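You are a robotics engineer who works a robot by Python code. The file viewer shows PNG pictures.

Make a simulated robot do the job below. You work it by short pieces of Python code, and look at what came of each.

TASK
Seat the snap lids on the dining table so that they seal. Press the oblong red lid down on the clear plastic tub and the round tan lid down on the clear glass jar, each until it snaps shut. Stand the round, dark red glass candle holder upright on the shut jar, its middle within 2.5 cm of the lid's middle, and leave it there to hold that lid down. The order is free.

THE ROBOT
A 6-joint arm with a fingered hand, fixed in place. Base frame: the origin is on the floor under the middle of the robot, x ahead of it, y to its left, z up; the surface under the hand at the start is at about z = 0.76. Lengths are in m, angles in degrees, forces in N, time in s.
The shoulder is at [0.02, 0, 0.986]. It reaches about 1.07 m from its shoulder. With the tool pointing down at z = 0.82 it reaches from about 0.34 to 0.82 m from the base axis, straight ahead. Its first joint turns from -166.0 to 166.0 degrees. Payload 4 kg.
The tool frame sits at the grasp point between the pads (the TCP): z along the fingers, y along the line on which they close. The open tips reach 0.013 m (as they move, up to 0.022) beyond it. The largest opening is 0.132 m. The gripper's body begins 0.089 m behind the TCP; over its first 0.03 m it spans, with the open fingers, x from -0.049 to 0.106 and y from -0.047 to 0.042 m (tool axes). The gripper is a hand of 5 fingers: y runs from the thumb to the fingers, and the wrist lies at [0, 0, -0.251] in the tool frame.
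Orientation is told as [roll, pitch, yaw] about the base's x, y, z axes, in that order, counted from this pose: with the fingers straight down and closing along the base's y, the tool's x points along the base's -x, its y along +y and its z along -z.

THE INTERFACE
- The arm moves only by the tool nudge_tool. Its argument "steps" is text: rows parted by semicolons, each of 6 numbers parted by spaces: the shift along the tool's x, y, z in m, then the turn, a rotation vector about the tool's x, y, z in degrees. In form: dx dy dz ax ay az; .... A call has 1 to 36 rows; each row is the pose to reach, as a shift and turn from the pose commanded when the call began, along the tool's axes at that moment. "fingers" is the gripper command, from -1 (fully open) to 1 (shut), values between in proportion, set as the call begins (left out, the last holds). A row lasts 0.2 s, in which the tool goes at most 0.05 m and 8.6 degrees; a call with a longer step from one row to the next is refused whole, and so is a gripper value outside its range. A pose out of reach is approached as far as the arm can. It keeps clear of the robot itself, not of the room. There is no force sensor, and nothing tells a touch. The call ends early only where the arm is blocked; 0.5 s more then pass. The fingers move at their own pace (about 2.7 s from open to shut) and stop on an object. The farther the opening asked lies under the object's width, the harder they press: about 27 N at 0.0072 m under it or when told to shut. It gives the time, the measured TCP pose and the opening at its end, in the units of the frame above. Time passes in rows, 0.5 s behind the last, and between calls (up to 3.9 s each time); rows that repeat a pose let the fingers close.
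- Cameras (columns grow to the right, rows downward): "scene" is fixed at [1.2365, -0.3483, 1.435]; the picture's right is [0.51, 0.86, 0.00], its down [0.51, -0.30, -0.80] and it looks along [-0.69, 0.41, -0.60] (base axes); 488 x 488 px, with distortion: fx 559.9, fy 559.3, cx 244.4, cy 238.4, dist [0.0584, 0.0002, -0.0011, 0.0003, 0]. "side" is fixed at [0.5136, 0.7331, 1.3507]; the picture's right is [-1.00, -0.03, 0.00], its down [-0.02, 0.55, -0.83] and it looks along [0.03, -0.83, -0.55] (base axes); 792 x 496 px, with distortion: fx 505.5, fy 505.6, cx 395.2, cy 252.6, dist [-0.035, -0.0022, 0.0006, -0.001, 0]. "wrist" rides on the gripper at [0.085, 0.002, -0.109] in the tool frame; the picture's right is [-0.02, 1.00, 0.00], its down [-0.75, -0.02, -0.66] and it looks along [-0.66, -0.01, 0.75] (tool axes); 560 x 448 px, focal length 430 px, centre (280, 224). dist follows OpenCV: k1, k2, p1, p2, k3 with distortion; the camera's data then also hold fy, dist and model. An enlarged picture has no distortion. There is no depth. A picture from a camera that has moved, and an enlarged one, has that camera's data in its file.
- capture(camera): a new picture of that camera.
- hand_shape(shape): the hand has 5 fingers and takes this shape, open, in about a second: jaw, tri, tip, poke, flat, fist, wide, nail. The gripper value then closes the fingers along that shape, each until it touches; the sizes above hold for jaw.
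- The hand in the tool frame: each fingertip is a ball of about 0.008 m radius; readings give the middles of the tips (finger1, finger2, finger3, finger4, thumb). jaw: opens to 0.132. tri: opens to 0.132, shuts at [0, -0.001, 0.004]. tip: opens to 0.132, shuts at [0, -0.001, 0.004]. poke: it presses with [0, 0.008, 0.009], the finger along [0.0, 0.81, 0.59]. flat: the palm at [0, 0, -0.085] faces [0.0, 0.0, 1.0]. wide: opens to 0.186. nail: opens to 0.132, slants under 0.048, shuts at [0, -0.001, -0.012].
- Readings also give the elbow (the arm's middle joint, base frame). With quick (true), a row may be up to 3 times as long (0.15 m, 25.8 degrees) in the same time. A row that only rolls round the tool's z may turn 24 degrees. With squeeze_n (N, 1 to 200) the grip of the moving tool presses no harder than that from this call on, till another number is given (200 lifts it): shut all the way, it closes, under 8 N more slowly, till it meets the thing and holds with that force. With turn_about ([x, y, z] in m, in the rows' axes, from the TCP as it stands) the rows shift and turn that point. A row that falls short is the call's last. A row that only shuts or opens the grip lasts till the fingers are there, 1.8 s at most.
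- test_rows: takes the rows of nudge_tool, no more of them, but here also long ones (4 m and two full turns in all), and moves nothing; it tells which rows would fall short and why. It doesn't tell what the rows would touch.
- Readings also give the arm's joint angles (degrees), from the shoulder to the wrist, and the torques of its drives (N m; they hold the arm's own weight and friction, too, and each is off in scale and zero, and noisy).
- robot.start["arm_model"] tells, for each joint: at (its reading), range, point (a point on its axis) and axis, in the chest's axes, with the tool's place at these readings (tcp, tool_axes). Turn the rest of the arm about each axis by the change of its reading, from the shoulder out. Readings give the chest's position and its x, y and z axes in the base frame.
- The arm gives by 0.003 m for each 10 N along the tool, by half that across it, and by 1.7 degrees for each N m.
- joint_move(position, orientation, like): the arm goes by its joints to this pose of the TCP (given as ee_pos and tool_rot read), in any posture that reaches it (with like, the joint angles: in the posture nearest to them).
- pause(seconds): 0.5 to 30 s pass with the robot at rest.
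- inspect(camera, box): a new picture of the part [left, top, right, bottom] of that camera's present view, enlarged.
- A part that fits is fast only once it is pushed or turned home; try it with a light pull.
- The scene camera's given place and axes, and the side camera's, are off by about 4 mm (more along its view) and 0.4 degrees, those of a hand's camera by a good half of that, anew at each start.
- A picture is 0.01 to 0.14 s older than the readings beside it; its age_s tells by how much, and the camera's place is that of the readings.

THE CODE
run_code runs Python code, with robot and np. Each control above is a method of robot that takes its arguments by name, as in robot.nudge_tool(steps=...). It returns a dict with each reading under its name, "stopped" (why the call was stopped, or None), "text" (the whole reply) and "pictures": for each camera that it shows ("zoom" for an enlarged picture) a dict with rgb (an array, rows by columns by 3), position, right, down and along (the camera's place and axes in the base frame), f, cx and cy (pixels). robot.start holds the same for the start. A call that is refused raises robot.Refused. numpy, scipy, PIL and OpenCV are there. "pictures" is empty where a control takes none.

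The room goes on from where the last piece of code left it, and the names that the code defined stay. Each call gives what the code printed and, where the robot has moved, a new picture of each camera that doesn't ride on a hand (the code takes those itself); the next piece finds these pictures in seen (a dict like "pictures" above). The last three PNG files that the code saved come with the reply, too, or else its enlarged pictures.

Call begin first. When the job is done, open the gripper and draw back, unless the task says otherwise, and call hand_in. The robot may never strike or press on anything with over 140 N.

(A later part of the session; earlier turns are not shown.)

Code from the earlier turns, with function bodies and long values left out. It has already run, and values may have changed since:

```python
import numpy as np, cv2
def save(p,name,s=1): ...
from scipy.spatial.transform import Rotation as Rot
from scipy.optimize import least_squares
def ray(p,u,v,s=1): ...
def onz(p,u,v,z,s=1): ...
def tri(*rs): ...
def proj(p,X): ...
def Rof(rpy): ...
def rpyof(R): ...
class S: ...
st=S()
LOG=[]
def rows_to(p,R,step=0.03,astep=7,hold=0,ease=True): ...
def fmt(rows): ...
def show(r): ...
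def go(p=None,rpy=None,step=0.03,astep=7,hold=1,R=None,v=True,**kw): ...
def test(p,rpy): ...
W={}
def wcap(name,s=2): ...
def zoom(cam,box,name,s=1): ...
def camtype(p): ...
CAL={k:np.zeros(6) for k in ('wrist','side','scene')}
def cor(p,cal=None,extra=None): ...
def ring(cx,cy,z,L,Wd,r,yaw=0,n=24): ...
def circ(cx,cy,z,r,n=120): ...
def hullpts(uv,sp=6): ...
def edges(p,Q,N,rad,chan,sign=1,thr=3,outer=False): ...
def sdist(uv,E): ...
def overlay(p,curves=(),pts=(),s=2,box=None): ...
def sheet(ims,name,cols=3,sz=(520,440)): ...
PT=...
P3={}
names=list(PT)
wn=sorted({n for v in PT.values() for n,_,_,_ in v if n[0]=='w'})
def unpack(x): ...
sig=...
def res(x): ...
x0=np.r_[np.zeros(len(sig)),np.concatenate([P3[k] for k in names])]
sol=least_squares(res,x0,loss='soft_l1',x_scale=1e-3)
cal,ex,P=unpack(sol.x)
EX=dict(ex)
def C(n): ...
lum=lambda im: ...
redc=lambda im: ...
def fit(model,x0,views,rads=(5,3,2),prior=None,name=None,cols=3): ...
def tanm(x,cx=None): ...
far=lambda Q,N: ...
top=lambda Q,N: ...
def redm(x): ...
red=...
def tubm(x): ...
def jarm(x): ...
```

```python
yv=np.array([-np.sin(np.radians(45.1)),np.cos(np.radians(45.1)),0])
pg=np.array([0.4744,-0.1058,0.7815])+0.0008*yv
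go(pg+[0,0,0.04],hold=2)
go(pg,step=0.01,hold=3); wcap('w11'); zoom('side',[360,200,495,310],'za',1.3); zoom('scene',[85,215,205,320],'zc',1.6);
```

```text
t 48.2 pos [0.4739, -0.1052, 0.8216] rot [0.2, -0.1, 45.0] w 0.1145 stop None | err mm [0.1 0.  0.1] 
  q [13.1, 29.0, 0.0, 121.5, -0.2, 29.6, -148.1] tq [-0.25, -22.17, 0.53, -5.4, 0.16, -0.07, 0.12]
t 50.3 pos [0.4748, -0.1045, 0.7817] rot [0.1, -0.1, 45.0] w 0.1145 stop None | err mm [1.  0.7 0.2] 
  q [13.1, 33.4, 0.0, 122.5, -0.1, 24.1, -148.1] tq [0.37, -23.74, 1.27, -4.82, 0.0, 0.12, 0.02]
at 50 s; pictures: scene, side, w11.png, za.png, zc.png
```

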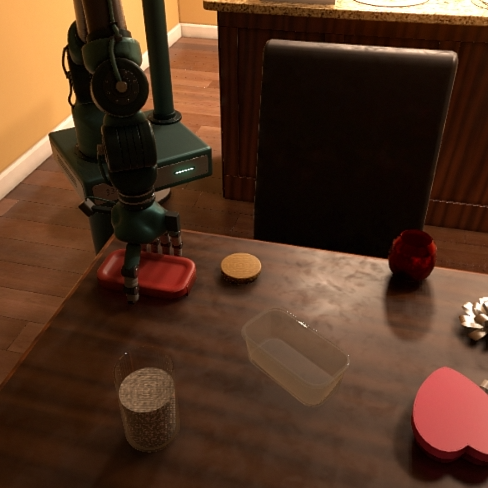

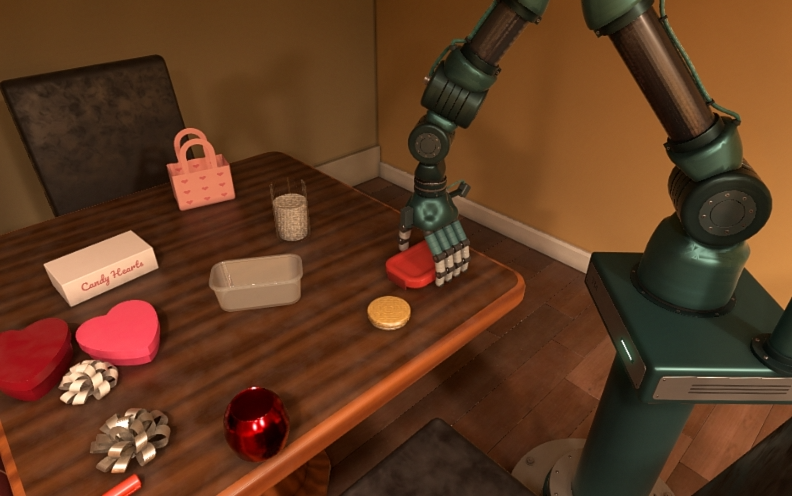

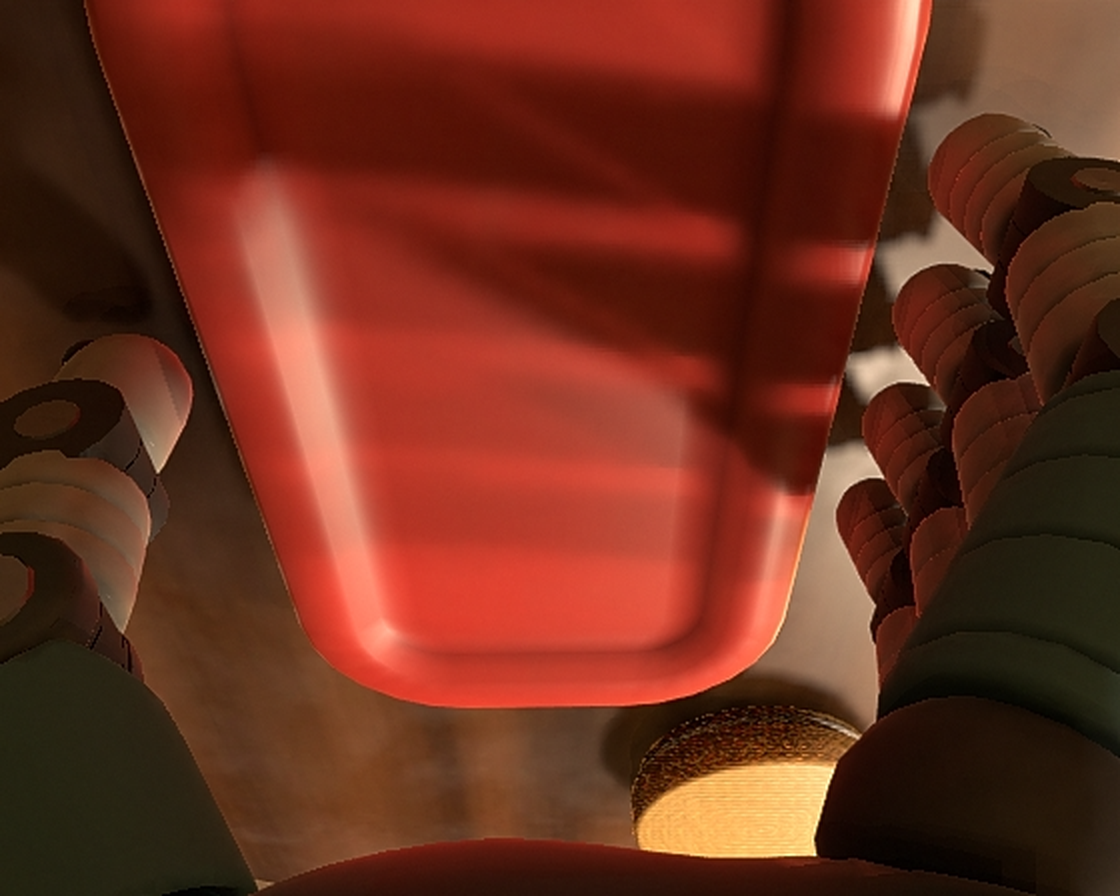

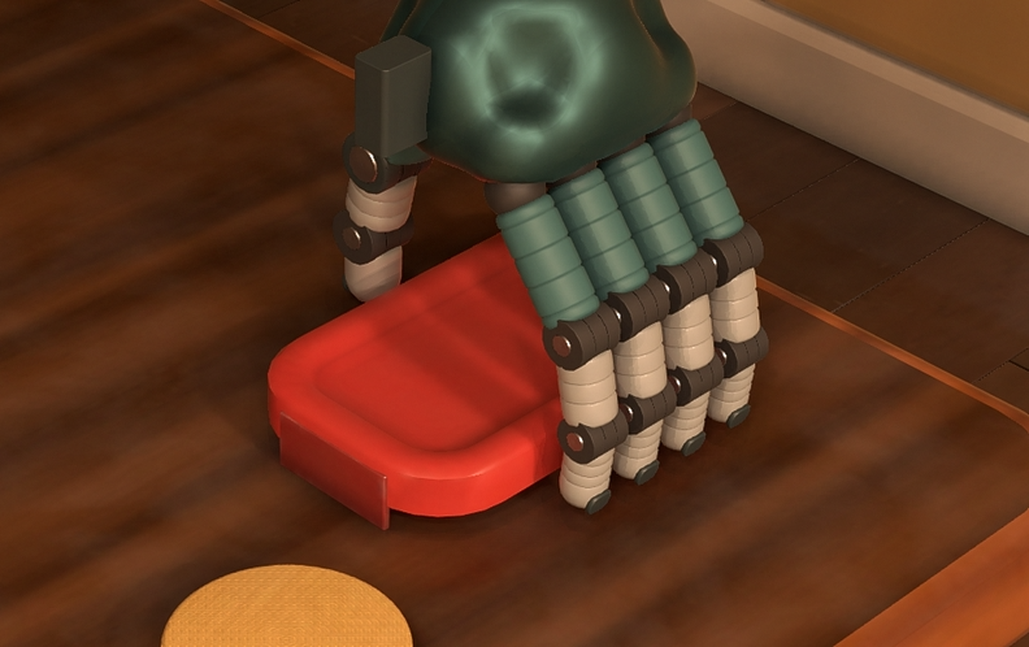

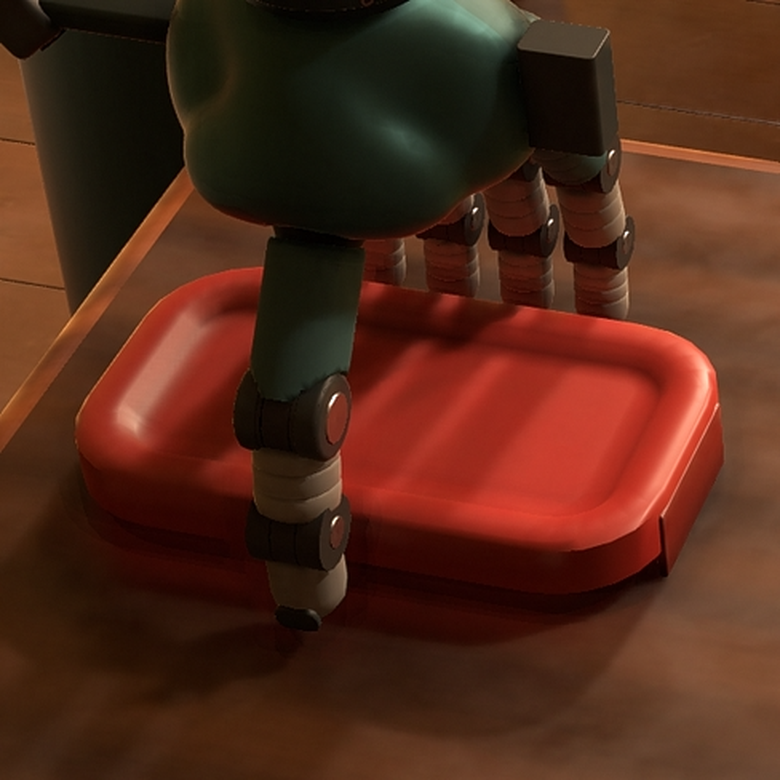

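```python
def tips(r=None):
    r=r or st.last; return np.array(r['ee_pos'])+np.array(r['fingertips'])@Rof(r['tool_rot']).T
def sph(c,r=0.008):
    a=np.random.RandomState(0).randn(400,3); return c+r*a/np.linalg.norm(a,axis=1)[:,None]
T=tips()
sheet([overlay(W[n],[proj(C(n),sph(t)) for t in T]+[proj(C(n),redm(red))],s=2) for n in ('w11','za','zc')],'o1.png',cols=2,sz=(760,600))
r=go(hold=8,fingers=1,squeeze_n=12); print(r['fingertips'])
wcap('w12');
```

```text
t 53.5 pos [0.4748, -0.1045, 0.7816] rot [0.1, -0.1, 45.0] w 0.0882 stop None | err mm [1.  0.7 0.1] 
  q [13.1, 33.4, 0.0, 122.5, -0.1, 24.1, -148.1] tq [0.11, -23.76, 1.07, -4.94, 0.08, 0.08, 0.05]
[[0.0345, 0.0511, 0.0049], [0.012, 0.0509, 0.0053], [-0.0126, 0.0511, 0.0049], [-0.0351, 0.0511, 0.0048], [-0.0003, -0.0587, 0.0027]]
at 54 s; pictures: scene, side, o1.png, w12.png
```

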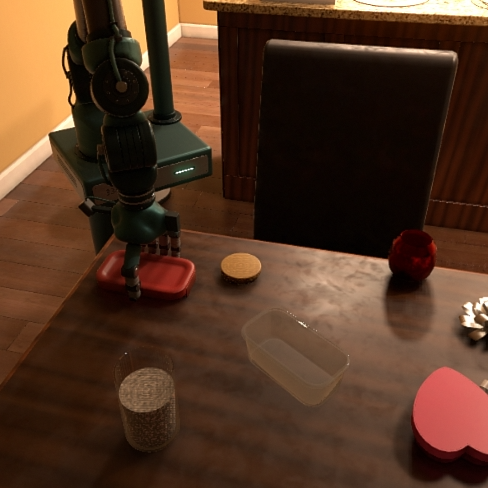

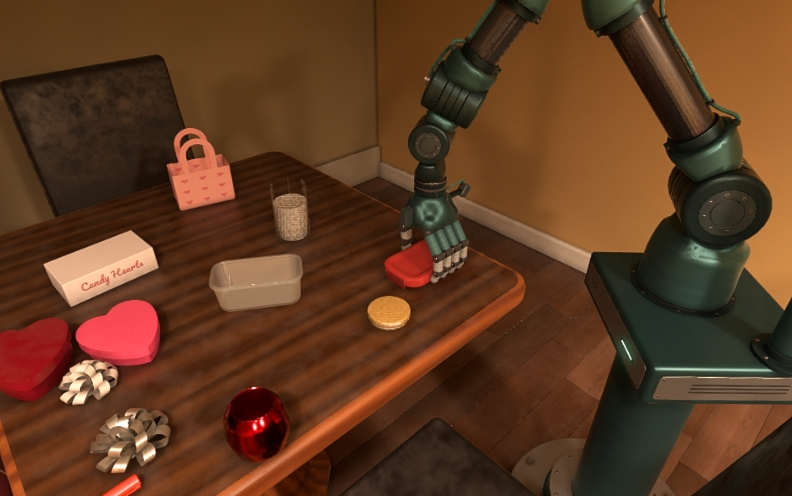

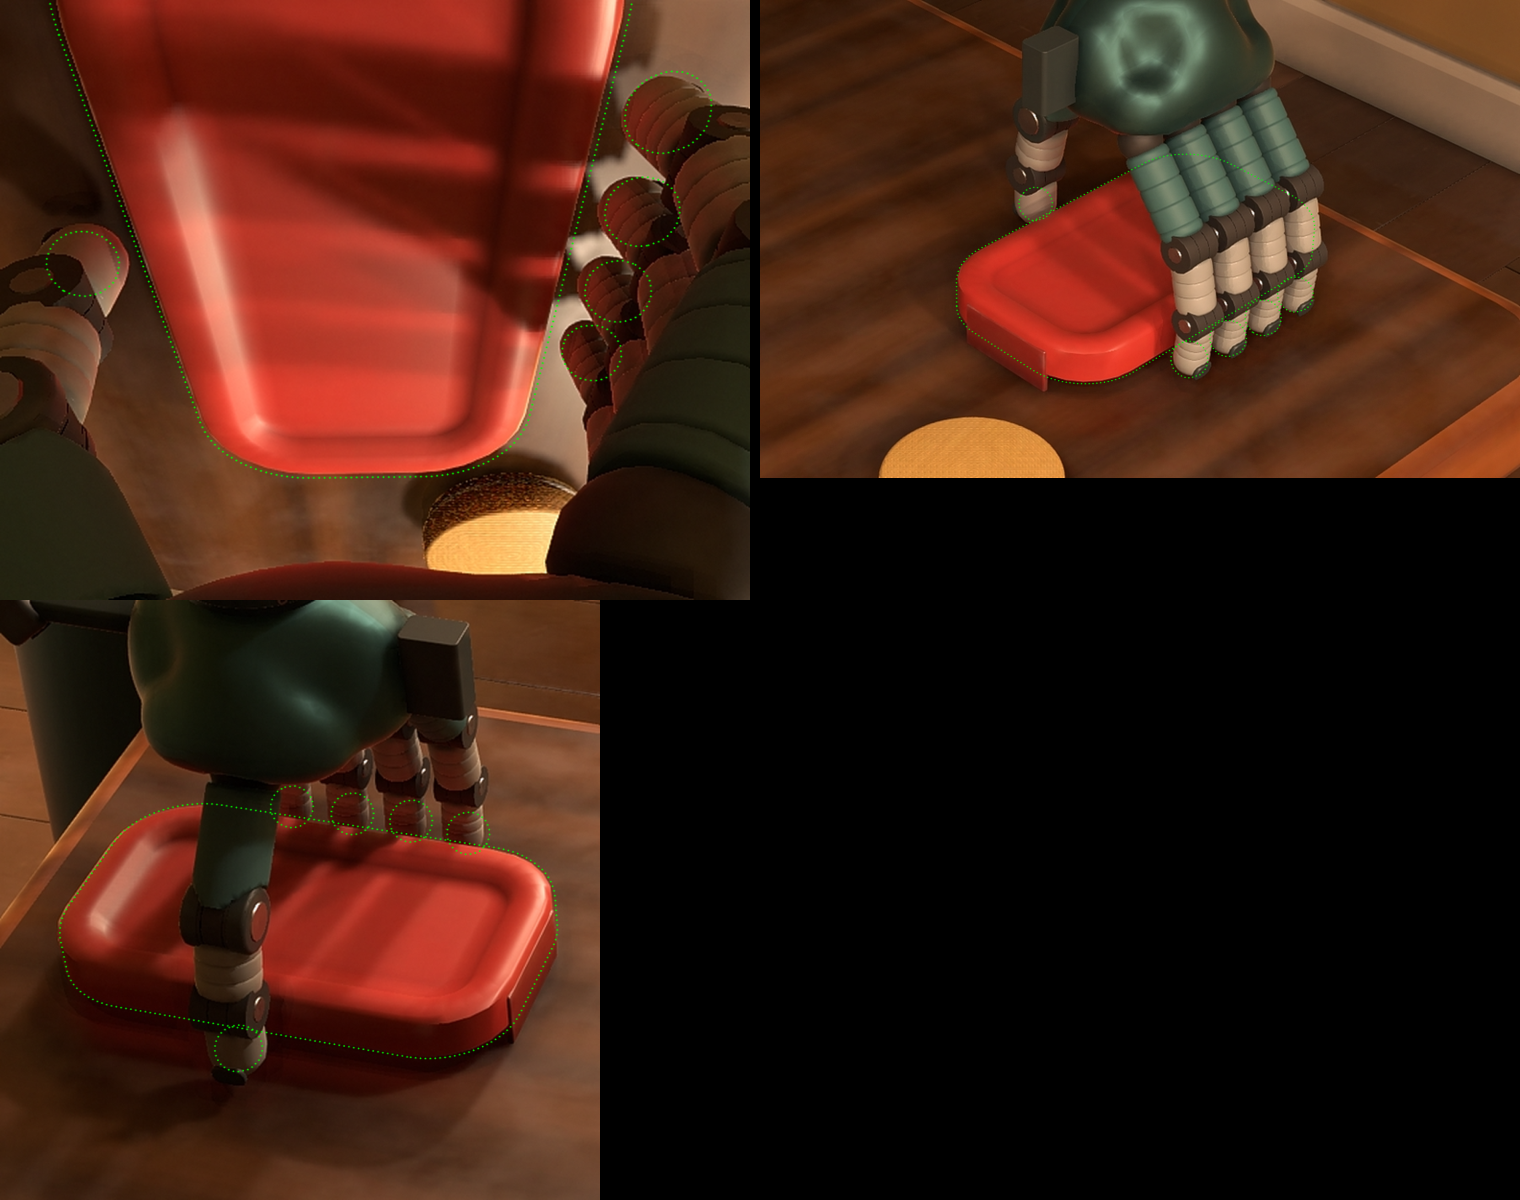

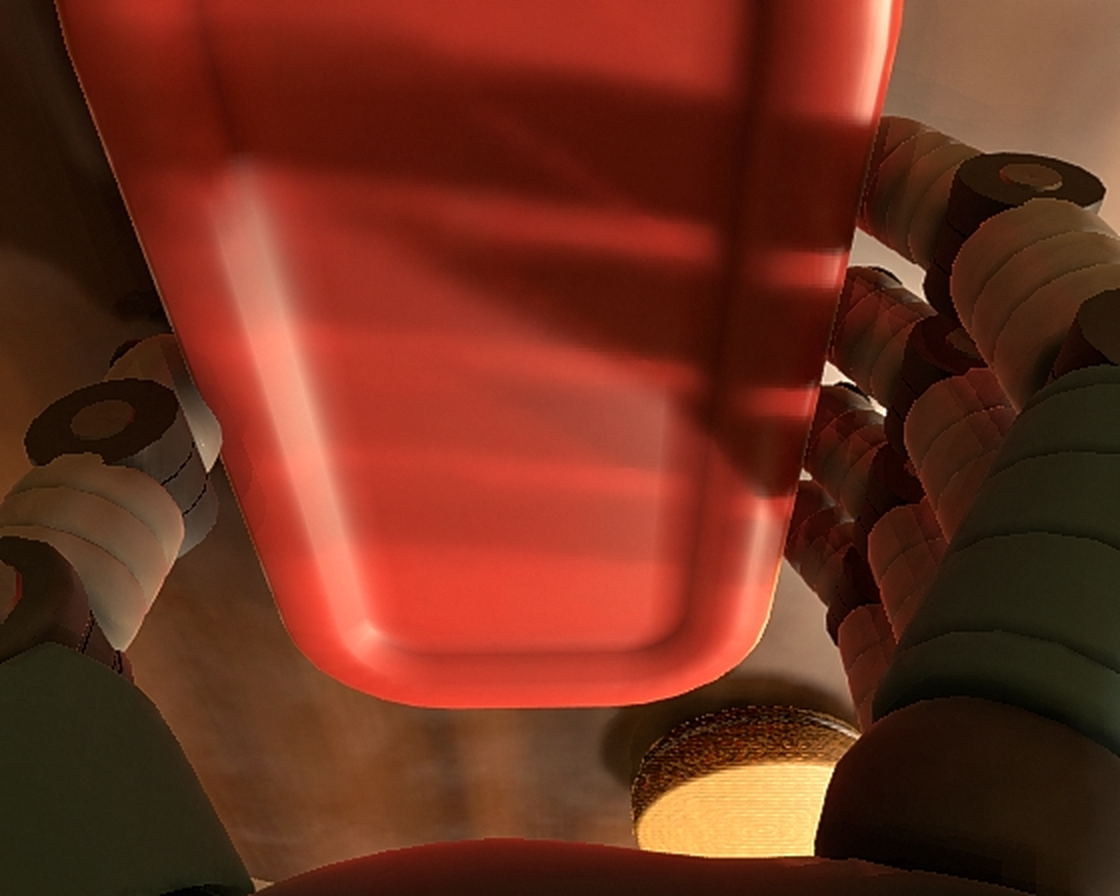

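```python
go(st.p+[0,0,0.03],step=0.008,hold=0)
go(st.p+[0,0,0.08],step=0.02,hold=0)
TY=13.2
ty=np.array([-np.sin(np.radians(TY)),np.cos(np.radians(TY)),0]); tx=np.array([ty[1],-ty[0],0])
r=go(np.array([0.7841,-0.0004,0.88])+0.004*ty,[0,0,TY],step=0.025,hold=2)
r=go(np.array([0.7841,-0.0004,0.858])+0.004*ty,[0,0,TY],step=0.008,hold=3); print(r['fingertips'])
wcap('w13'); zoom('side',[190,215,322,320],'za1',1.3); zoom('scene',[228,275,368,415],'zc1',1.8);
```

```text
t 55.1 pos [0.4735, -0.1051, 0.811] rot [0.1, -0.1, 45.0] w 0.0882 stop None | err mm [-0.3  0.1 -0.5] 
  q [13.1, 30.0, 0.0, 122.0, -0.2, 28.1, -148.1] tq [-0.35, -22.22, 0.91, -5.44, 0.13, 0.09, 0.1]
t 56.8 pos [0.4737, -0.1052, 0.8914] rot [0.1, -0.1, 45.0] w 0.0626 stop None | err mm [-0.1  0.  -0.1] 
  q [13.1, 21.9, 0.0, 118.5, -0.2, 39.7, -148.0] tq [0.18, -19.5, 1.1, -7.32, 0.02, 0.08, 0.05]
t 60.7 pos [0.7825, 0.0041, 0.8809] rot [0.2, 0.0, 13.3] w 0.0 stop None | err mm [-0.7  0.6  0.9] 
  q [-0.2, 58.3, 0.0, 47.5, -0.8, 74.3, -102.4] tq [-0.12, -36.61, 0.68, -9.21, 0.05, -0.02, 0.07]
t 62.4 pos [0.7829, 0.0036, 0.8574] rot [0.2, 0.0, 13.3] w 0.0 stop None | err mm [-0.3  0.1 -0.6] 
  q [-0.1, 59.3, 0.0, 49.0, -0.7, 71.8, -102.5] tq [-0.37, -36.41, 1.03, -9.58, 0.06, 0.01, 0.11]
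[[0.035, -0.0004, 0.0028], [0.0117, 0.0033, 0.005], [-0.012, 0.0035, 0.0054], [-0.0352, -0.0013, 0.0027], [0.0003, -0.0045, 0.0009]]
at 62 s; pictures: scene, side, w13.png, za1.png, zc1.png
```

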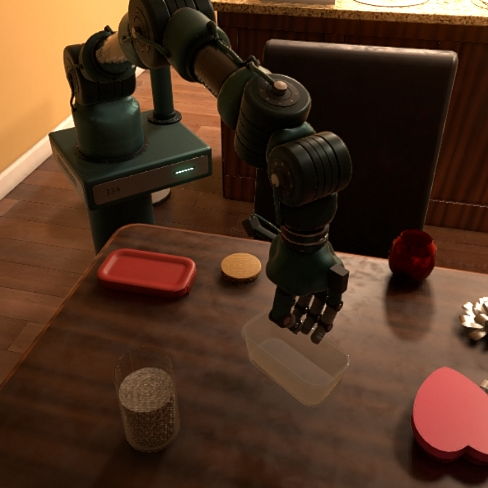

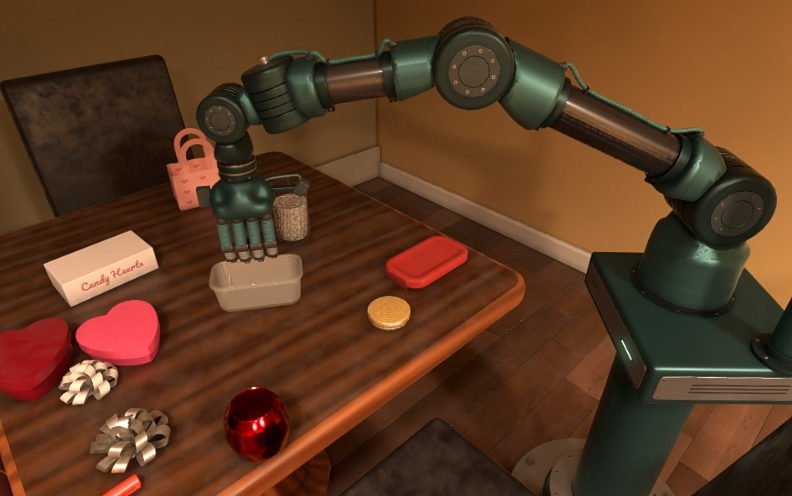

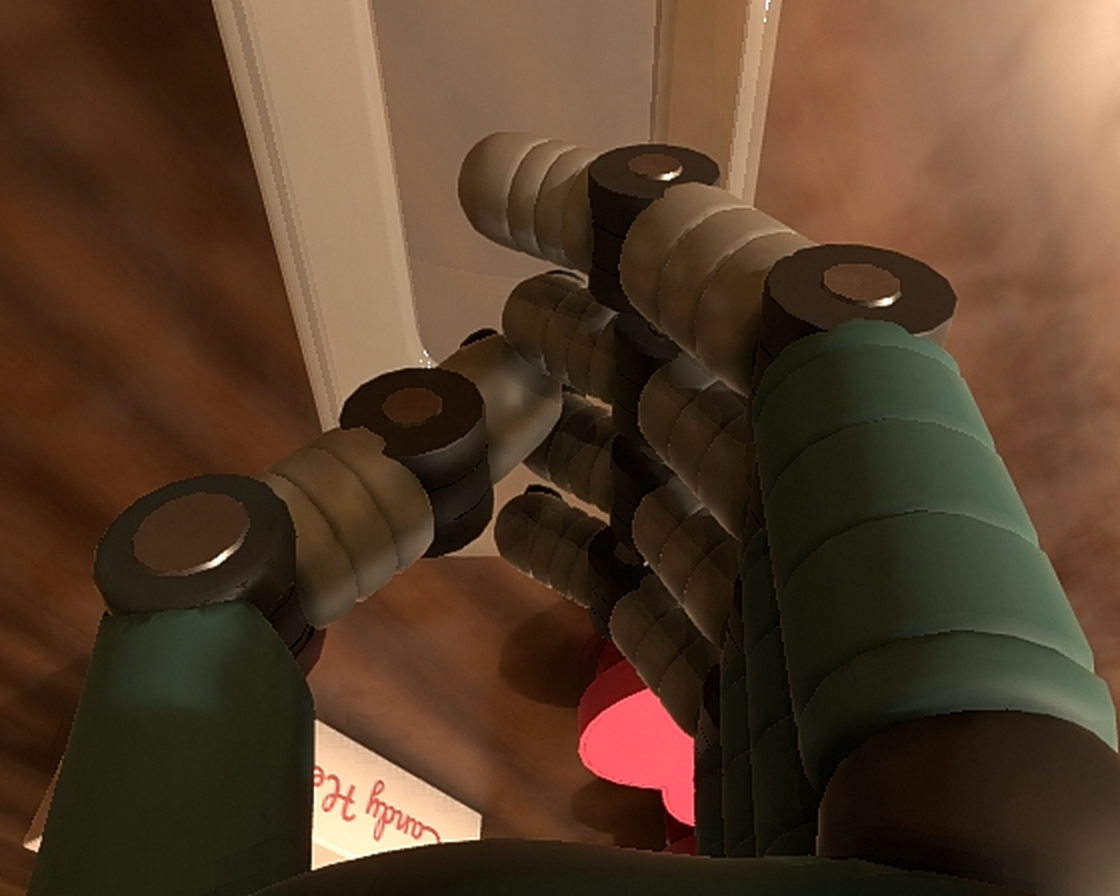

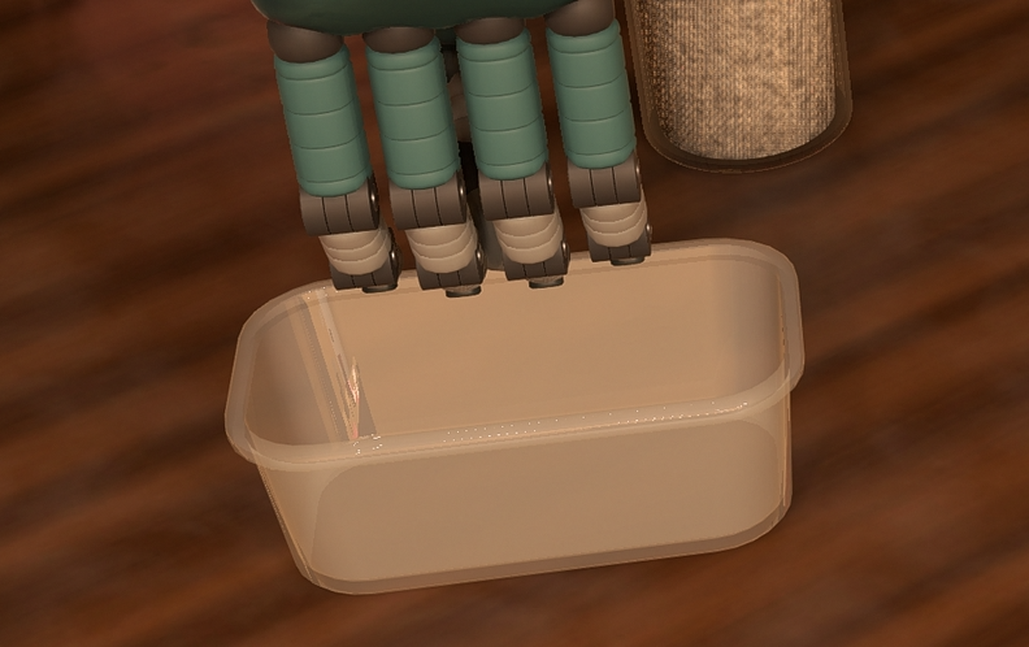

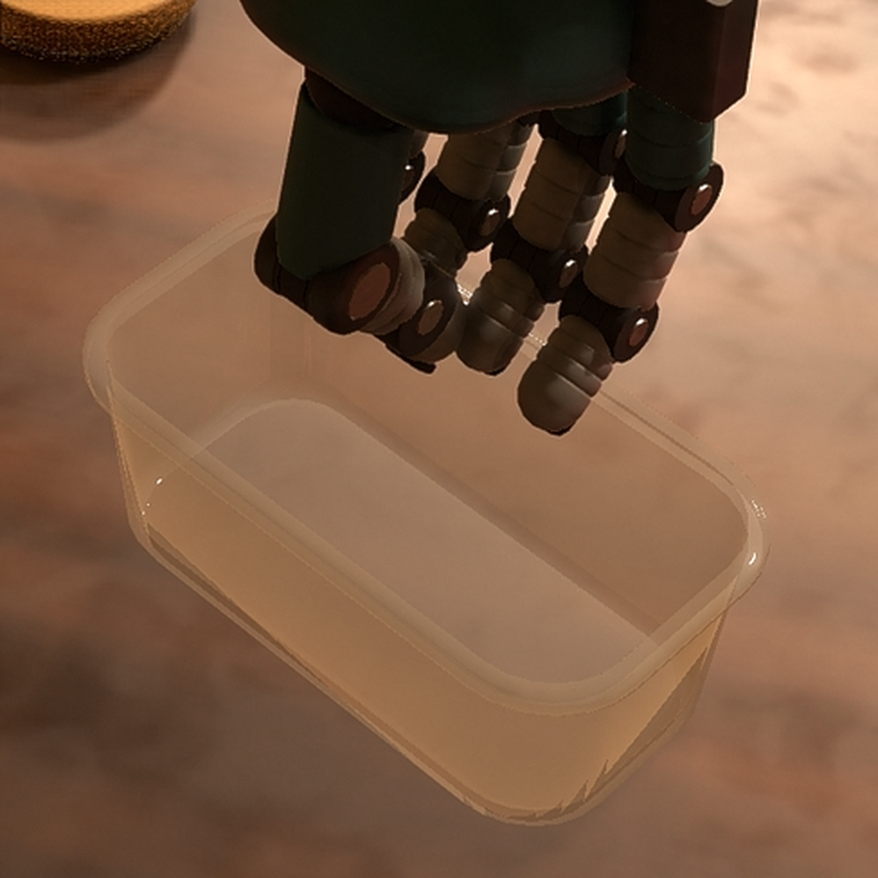

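```python
go([0.76,0,0.92],hold=0,fingers=-1,v=False)
go([0.4744,-0.1058,0.87],[0,0,45.1],hold=3)
wcap('w14'); zoom('side',[360,200,495,310],'za2',1.3); zoom('scene',[85,215,205,320],'zc2',1.6)
Rch=lambda im:im[...,0]
redA=fit(redm,red,{n:(Rch,1,None) for n in('w1','w2','w3','w10','z1')}|{'z3':(Rch,1,top),'w11':(lum,0,None)},rads=(3,2))
redB=fit(redm,redA,{'w14':(Rch,1,None),'za2':(Rch,1,None),'zc2':(Rch,1,top)},rads=(10,5,2),prior=[1,1,1,1e-5,1e-5,1e-5,100,1e-5])
```

```text
t 67.2 pos [0.4738, -0.1068, 0.87] rot [-0.2, 0.2, 45.0] w 0.1318 stop None | err mm [-0.6 -1.   0. ] 
  q [13.0, 24.0, 0.0, 119.7, 0.3, 36.3, -148.2] tq [-0.62, -20.25, 0.72, -6.47, 0.14, 0.17, 0.05]
fit [ 0.474  -0.1065  0.7873  0.1714  0.0976  0.0318 45.034   0.0169] {'w1': (97, 0.26), 'w2': (112, 0.53), 'w3': (113, 1.2), 'w10': (87, 0.19), 'z1': (171, 0.53), 'z3': (103, 0.41), 'w11': (185, 0.32)}
fit [ 0.4718 -0.1051  0.7866  0.1714  0.0976  0.0318 45.8145  0.0169] {'w14': (117, 0.19), 'za2': (179, 3.29), 'zc2': (92, 0.41)}
at 67 s; pictures: scene, side, w14.png, za2.png, zc2.png
```

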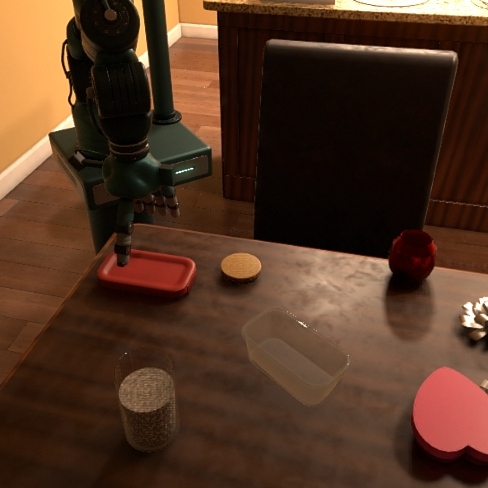

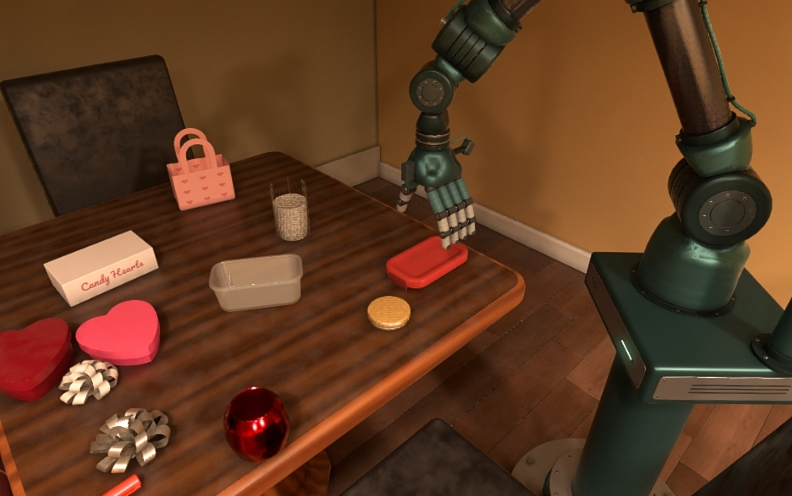

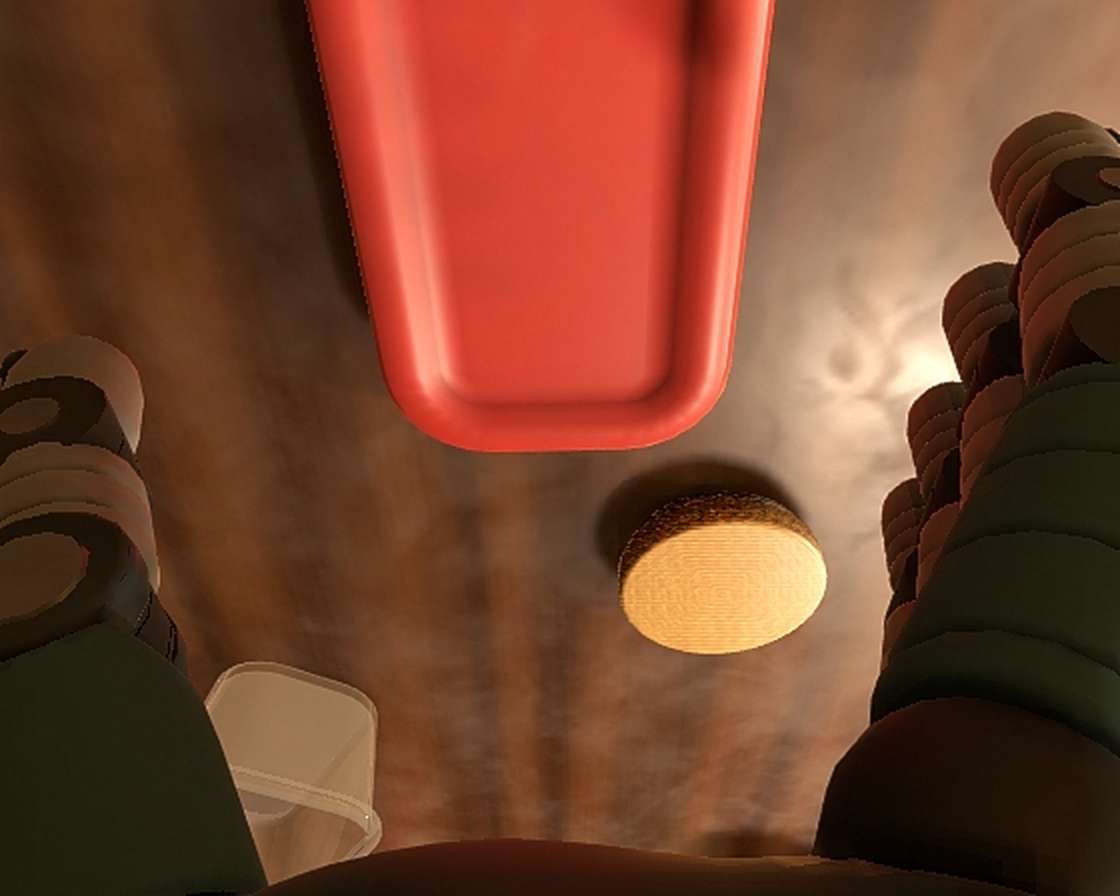

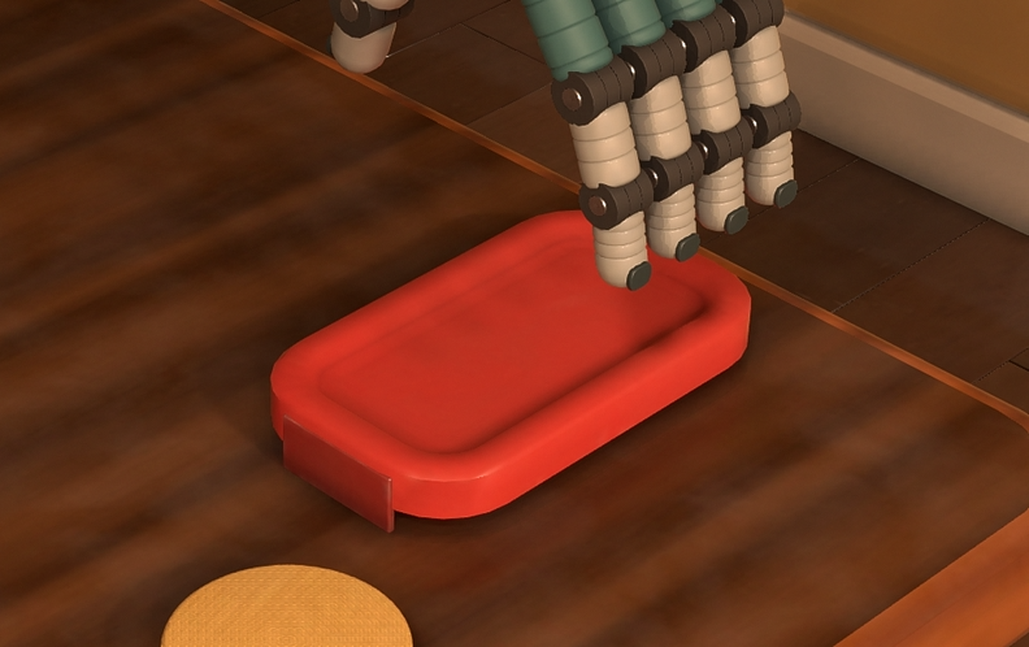

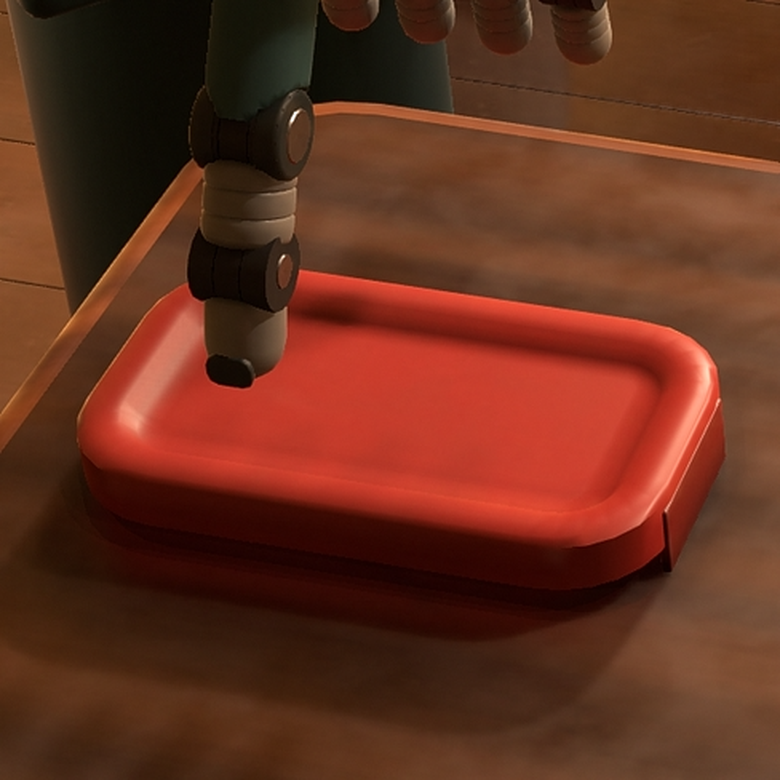

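```python
LY=45.8
yv=np.array([-np.sin(np.radians(LY)),np.cos(np.radians(LY)),0])
pg=np.array([0.4722,-0.1050,0.7785])+0.002*yv
go(pg+[0,0,0.03],[0,0,LY],hold=2,fingers=-0.75)
go(pg,step=0.01,hold=3)
r=go(hold=12,fingers=1,squeeze_n=7); print(r['fingertips'])
wcap('w15')
r=go(pg+[0,0,0.008],step=0.003,hold=2); print(r['fingertips'])
wcap('w16')
for i in range(3):
    r=robot.pause(seconds=1.5); st.last=r; print(r['width'],r['fingertips'])
wcap('w17'); zoom('side',[360,200,495,310],'za3',1.3); zoom('scene',[85,215,205,320],'zc3',1.6)
sheet([W[n]['rgb'] for n in('w15','w16','w17','za3','zc3')],'o1.png',sz=(560,448))
```

```text
t 69.1 pos [0.47, -0.1034, 0.8083] rot [-0.1, -0.2, 45.8] w 0.1142 stop None | err mm [-0.8  0.2 -0.2] 
  q [12.9, 30.0, 0.0, 122.8, 0.1, 27.2, -148.6] tq [0.02, -22.73, 1.01, -5.52, 0.05, 0.1, 0.01]
t 71.1 pos [0.4708, -0.1031, 0.7792] rot [-0.1, -0.2, 45.8] w 0.1147 stop None | err mm [0.  0.5 0.7] 
  q [12.9, 33.5, 0.0, 123.4, 0.1, 23.1, -148.7] tq [0.15, -23.52, 0.94, -4.82, 0.05, 0.08, 0.03]
t 75.1 pos [0.4708, -0.1031, 0.7793] rot [-0.1, -0.2, 45.8] w 0.09 stop None | err mm [0.  0.5 0.8] 
  q [12.9, 33.5, 0.0, 123.4, 0.0, 23.1, -148.7] tq [0.04, -23.36, 0.93, -4.86, 0.1, 0.05, 0.0]
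[[0.0345, 0.0518, 0.0062], [0.0125, 0.0528, 0.0048], [-0.0124, 0.0526, 0.0054], [-0.0345, 0.052, 0.0051], [-0.0001, -0.059, 0.0024]]
t 76.6 pos [0.4704, -0.1028, 0.7851] rot [-0.1, -0.2, 45.8] w 0.09 stop None | err mm [-0.4  0.8 -1.4] 
  q [12.9, 32.6, 0.0, 123.3, 0.1, 24.1, -148.7] tq [-0.2, -22.91, 0.7, -5.19, 0.12, 0.05, 0.05]
[[0.0345, 0.0518, 0.0062], [0.0125, 0.0528, 0.0048], [-0.0124, 0.0526, 0.0054], [-0.0345, 0.052, 0.0051], [-0.0001, -0.059, 0.0024]]
0.09 [[0.0345, 0.0518, 0.0062], [0.0125, 0.0528, 0.0048], [-0.0124, 0.0526, 0.0054], [-0.0345, 0.052, 0.0051], [-0.0001, -0.059, 0.0024]]
0.09 [[0.0345, 0.0518, 0.0062], [0.0125, 0.0528, 0.0048], [-0.0124, 0.0526, 0.0054], [-0.0345, 0.052, 0.0051], [-0.0001, -0.059, 0.0024]]
0.09 [[0.0345, 0.0518, 0.0062], [0.0125, 0.0528, 0.0048], [-0.0124, 0.0526, 0.0054], [-0.0345, 0.052, 0.0051], [-0.0001, -0.059, 0.0024]]
at 81 s; pictures: scene, side, za3.png, zc3.png, o1.png
```

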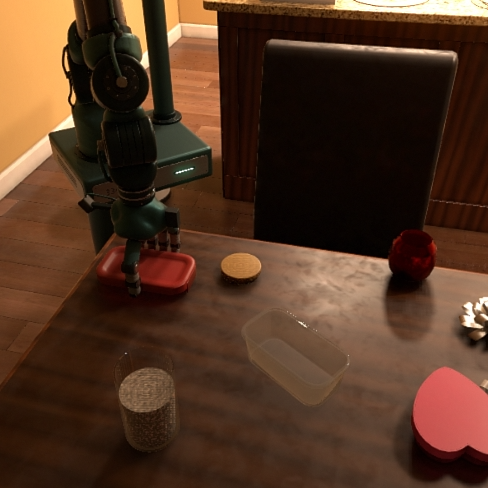

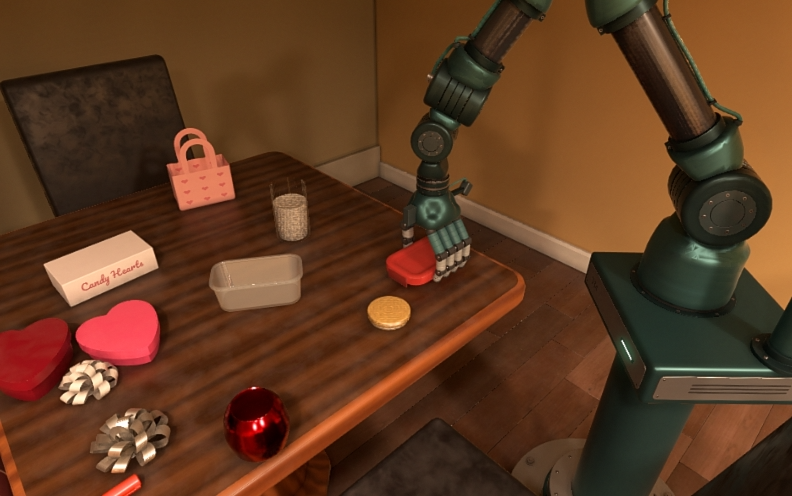

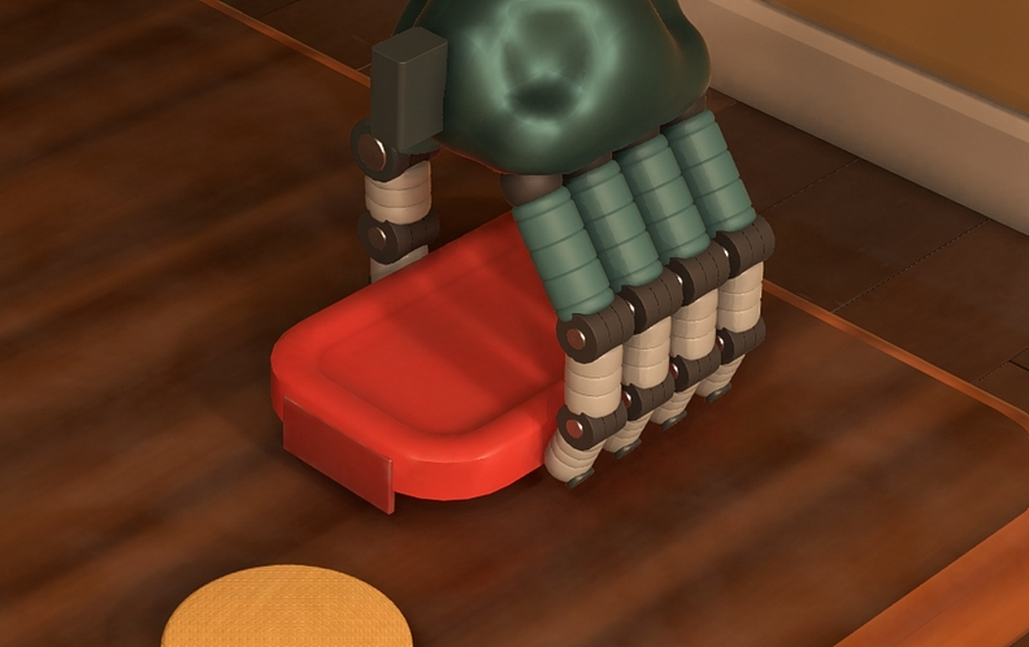

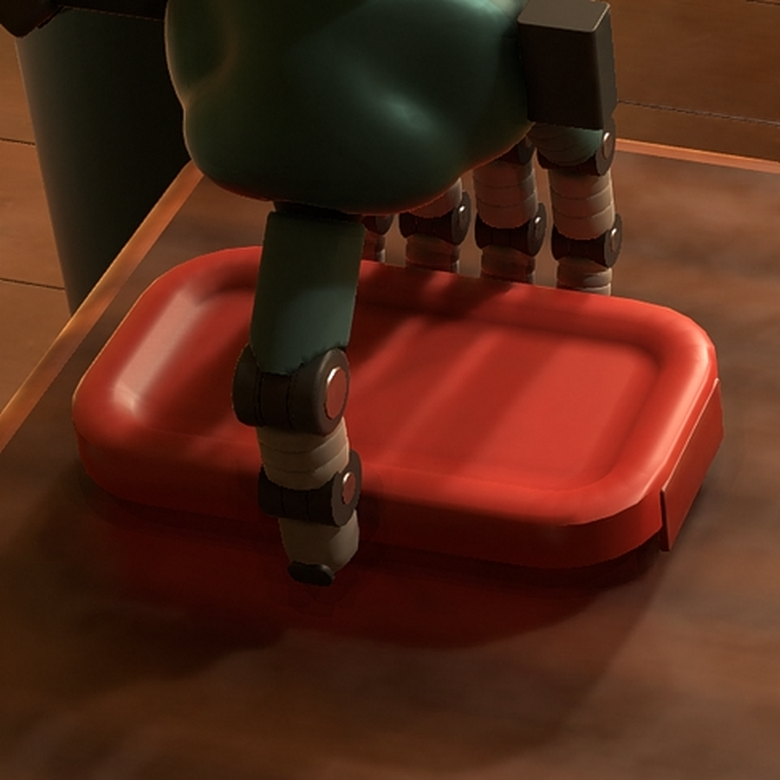

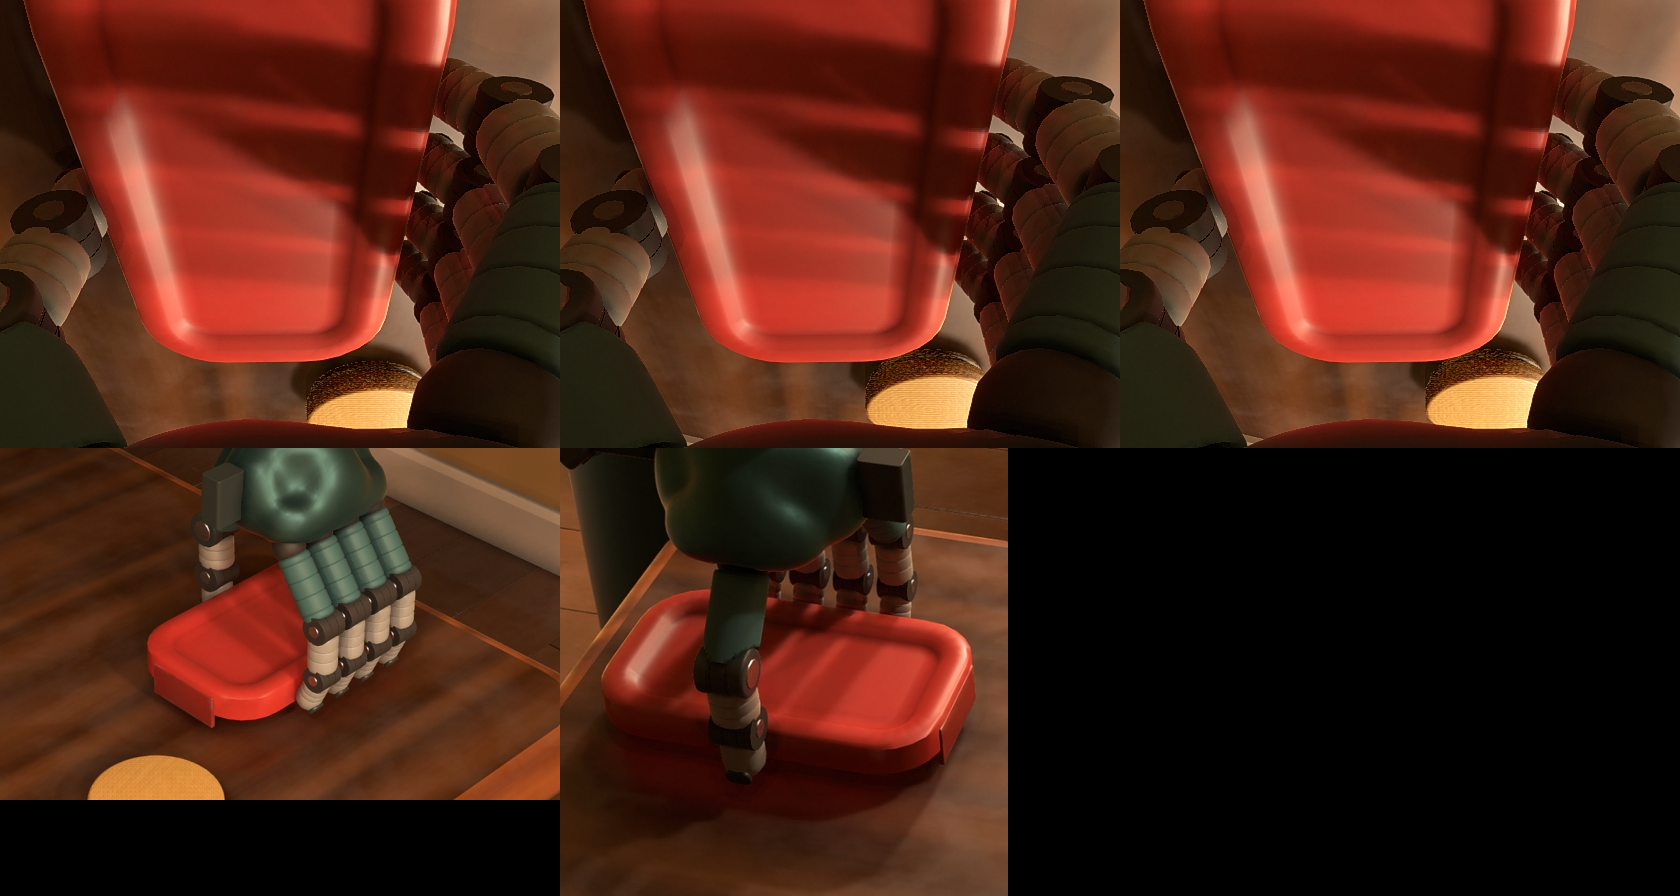

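```python
def sm(p=None,rpy=None,n=10,hold=1,R=None,v=True,**kw):
    p=st.p.copy() if p is None else np.array(p,float)
    if R is None: R=st.R if rpy is None else Rof(rpy)
    dp=st.R.T@(p-st.p); rv=Rot.from_matrix(st.R.T@R).as_rotvec(degrees=True)
    ts=list((1-np.cos(np.pi*np.arange(1,n+1)/n))/2)+[1]*hold
    r=robot.nudge_tool(steps=fmt([np.r_[dp*t,rv*t] for t in ts]),**kw)
    st.p=p; st.R=R; st.last=r
    LOG.append((p.copy(),R.copy(),{k:v_ for k,v_ in r.items() if k!='pictures'}))
    if v: show(r)
    if r['stopped']: print('STOPPED',r['text']); raise RuntimeError('stopped')
    return r
r=sm([st.p[0],st.p[1],0.81],n=8); assert r['width']>0.088
r=sm([0.60,-0.06,0.815],[0,0,TY],n=24); assert r['width']>0.088
wcap('w18')
r=sm([0.60,-0.04,0.853],n=10); assert r['width']>0.088
print(r['fingertips']); wcap('w19')
sheet([W[n]['rgb'] for n in('w17','w18','w19')],'o1.png',sz=(560,448))
```

```text
t 83.0 pos [0.47, -0.1041, 0.8106] rot [-0.1, -0.2, 45.8] w 0.09 stop None | err mm [-0.8 -0.5  0.6] 
  q [12.9, 29.8, 0.0, 122.7, 0.1, 27.4, -148.7] tq [0.49, -22.47, 0.8, -5.65, 0.06, 0.15, 0.07]
t 88.2 pos [0.6014, -0.0595, 0.814] rot [-0.1, 0.3, 13.1] w 0.09 stop None | err mm [ 1.4  0.5 -1. ] 
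  q [5.8, 39.5, 0.0, 99.8, 0.2, 41.0, -109.0] tq [0.58, -26.76, 1.11, -7.45, 0.0, -0.05, -0.03]
t 90.6 pos [0.5999, -0.0397, 0.8533] rot [-0.1, 0.3, 13.1] w 0.09 stop None | err mm [-0.1  0.3  0.3] 
  q [3.8, 36.2, 0.0, 98.9, 0.2, 45.1, -107.0] tq [-0.17, -27.03, 0.61, -8.1, -0.03, 0.1, 0.04]
[[0.0345, 0.0518, 0.0062], [0.0125, 0.0528, 0.0048], [-0.0124, 0.0526, 0.0054], [-0.0345, 0.052, 0.0051], [-0.0001, -0.059, 0.0024]]
at 91 s; pictures: scene, side, w18.png, w19.png, o1.png
```

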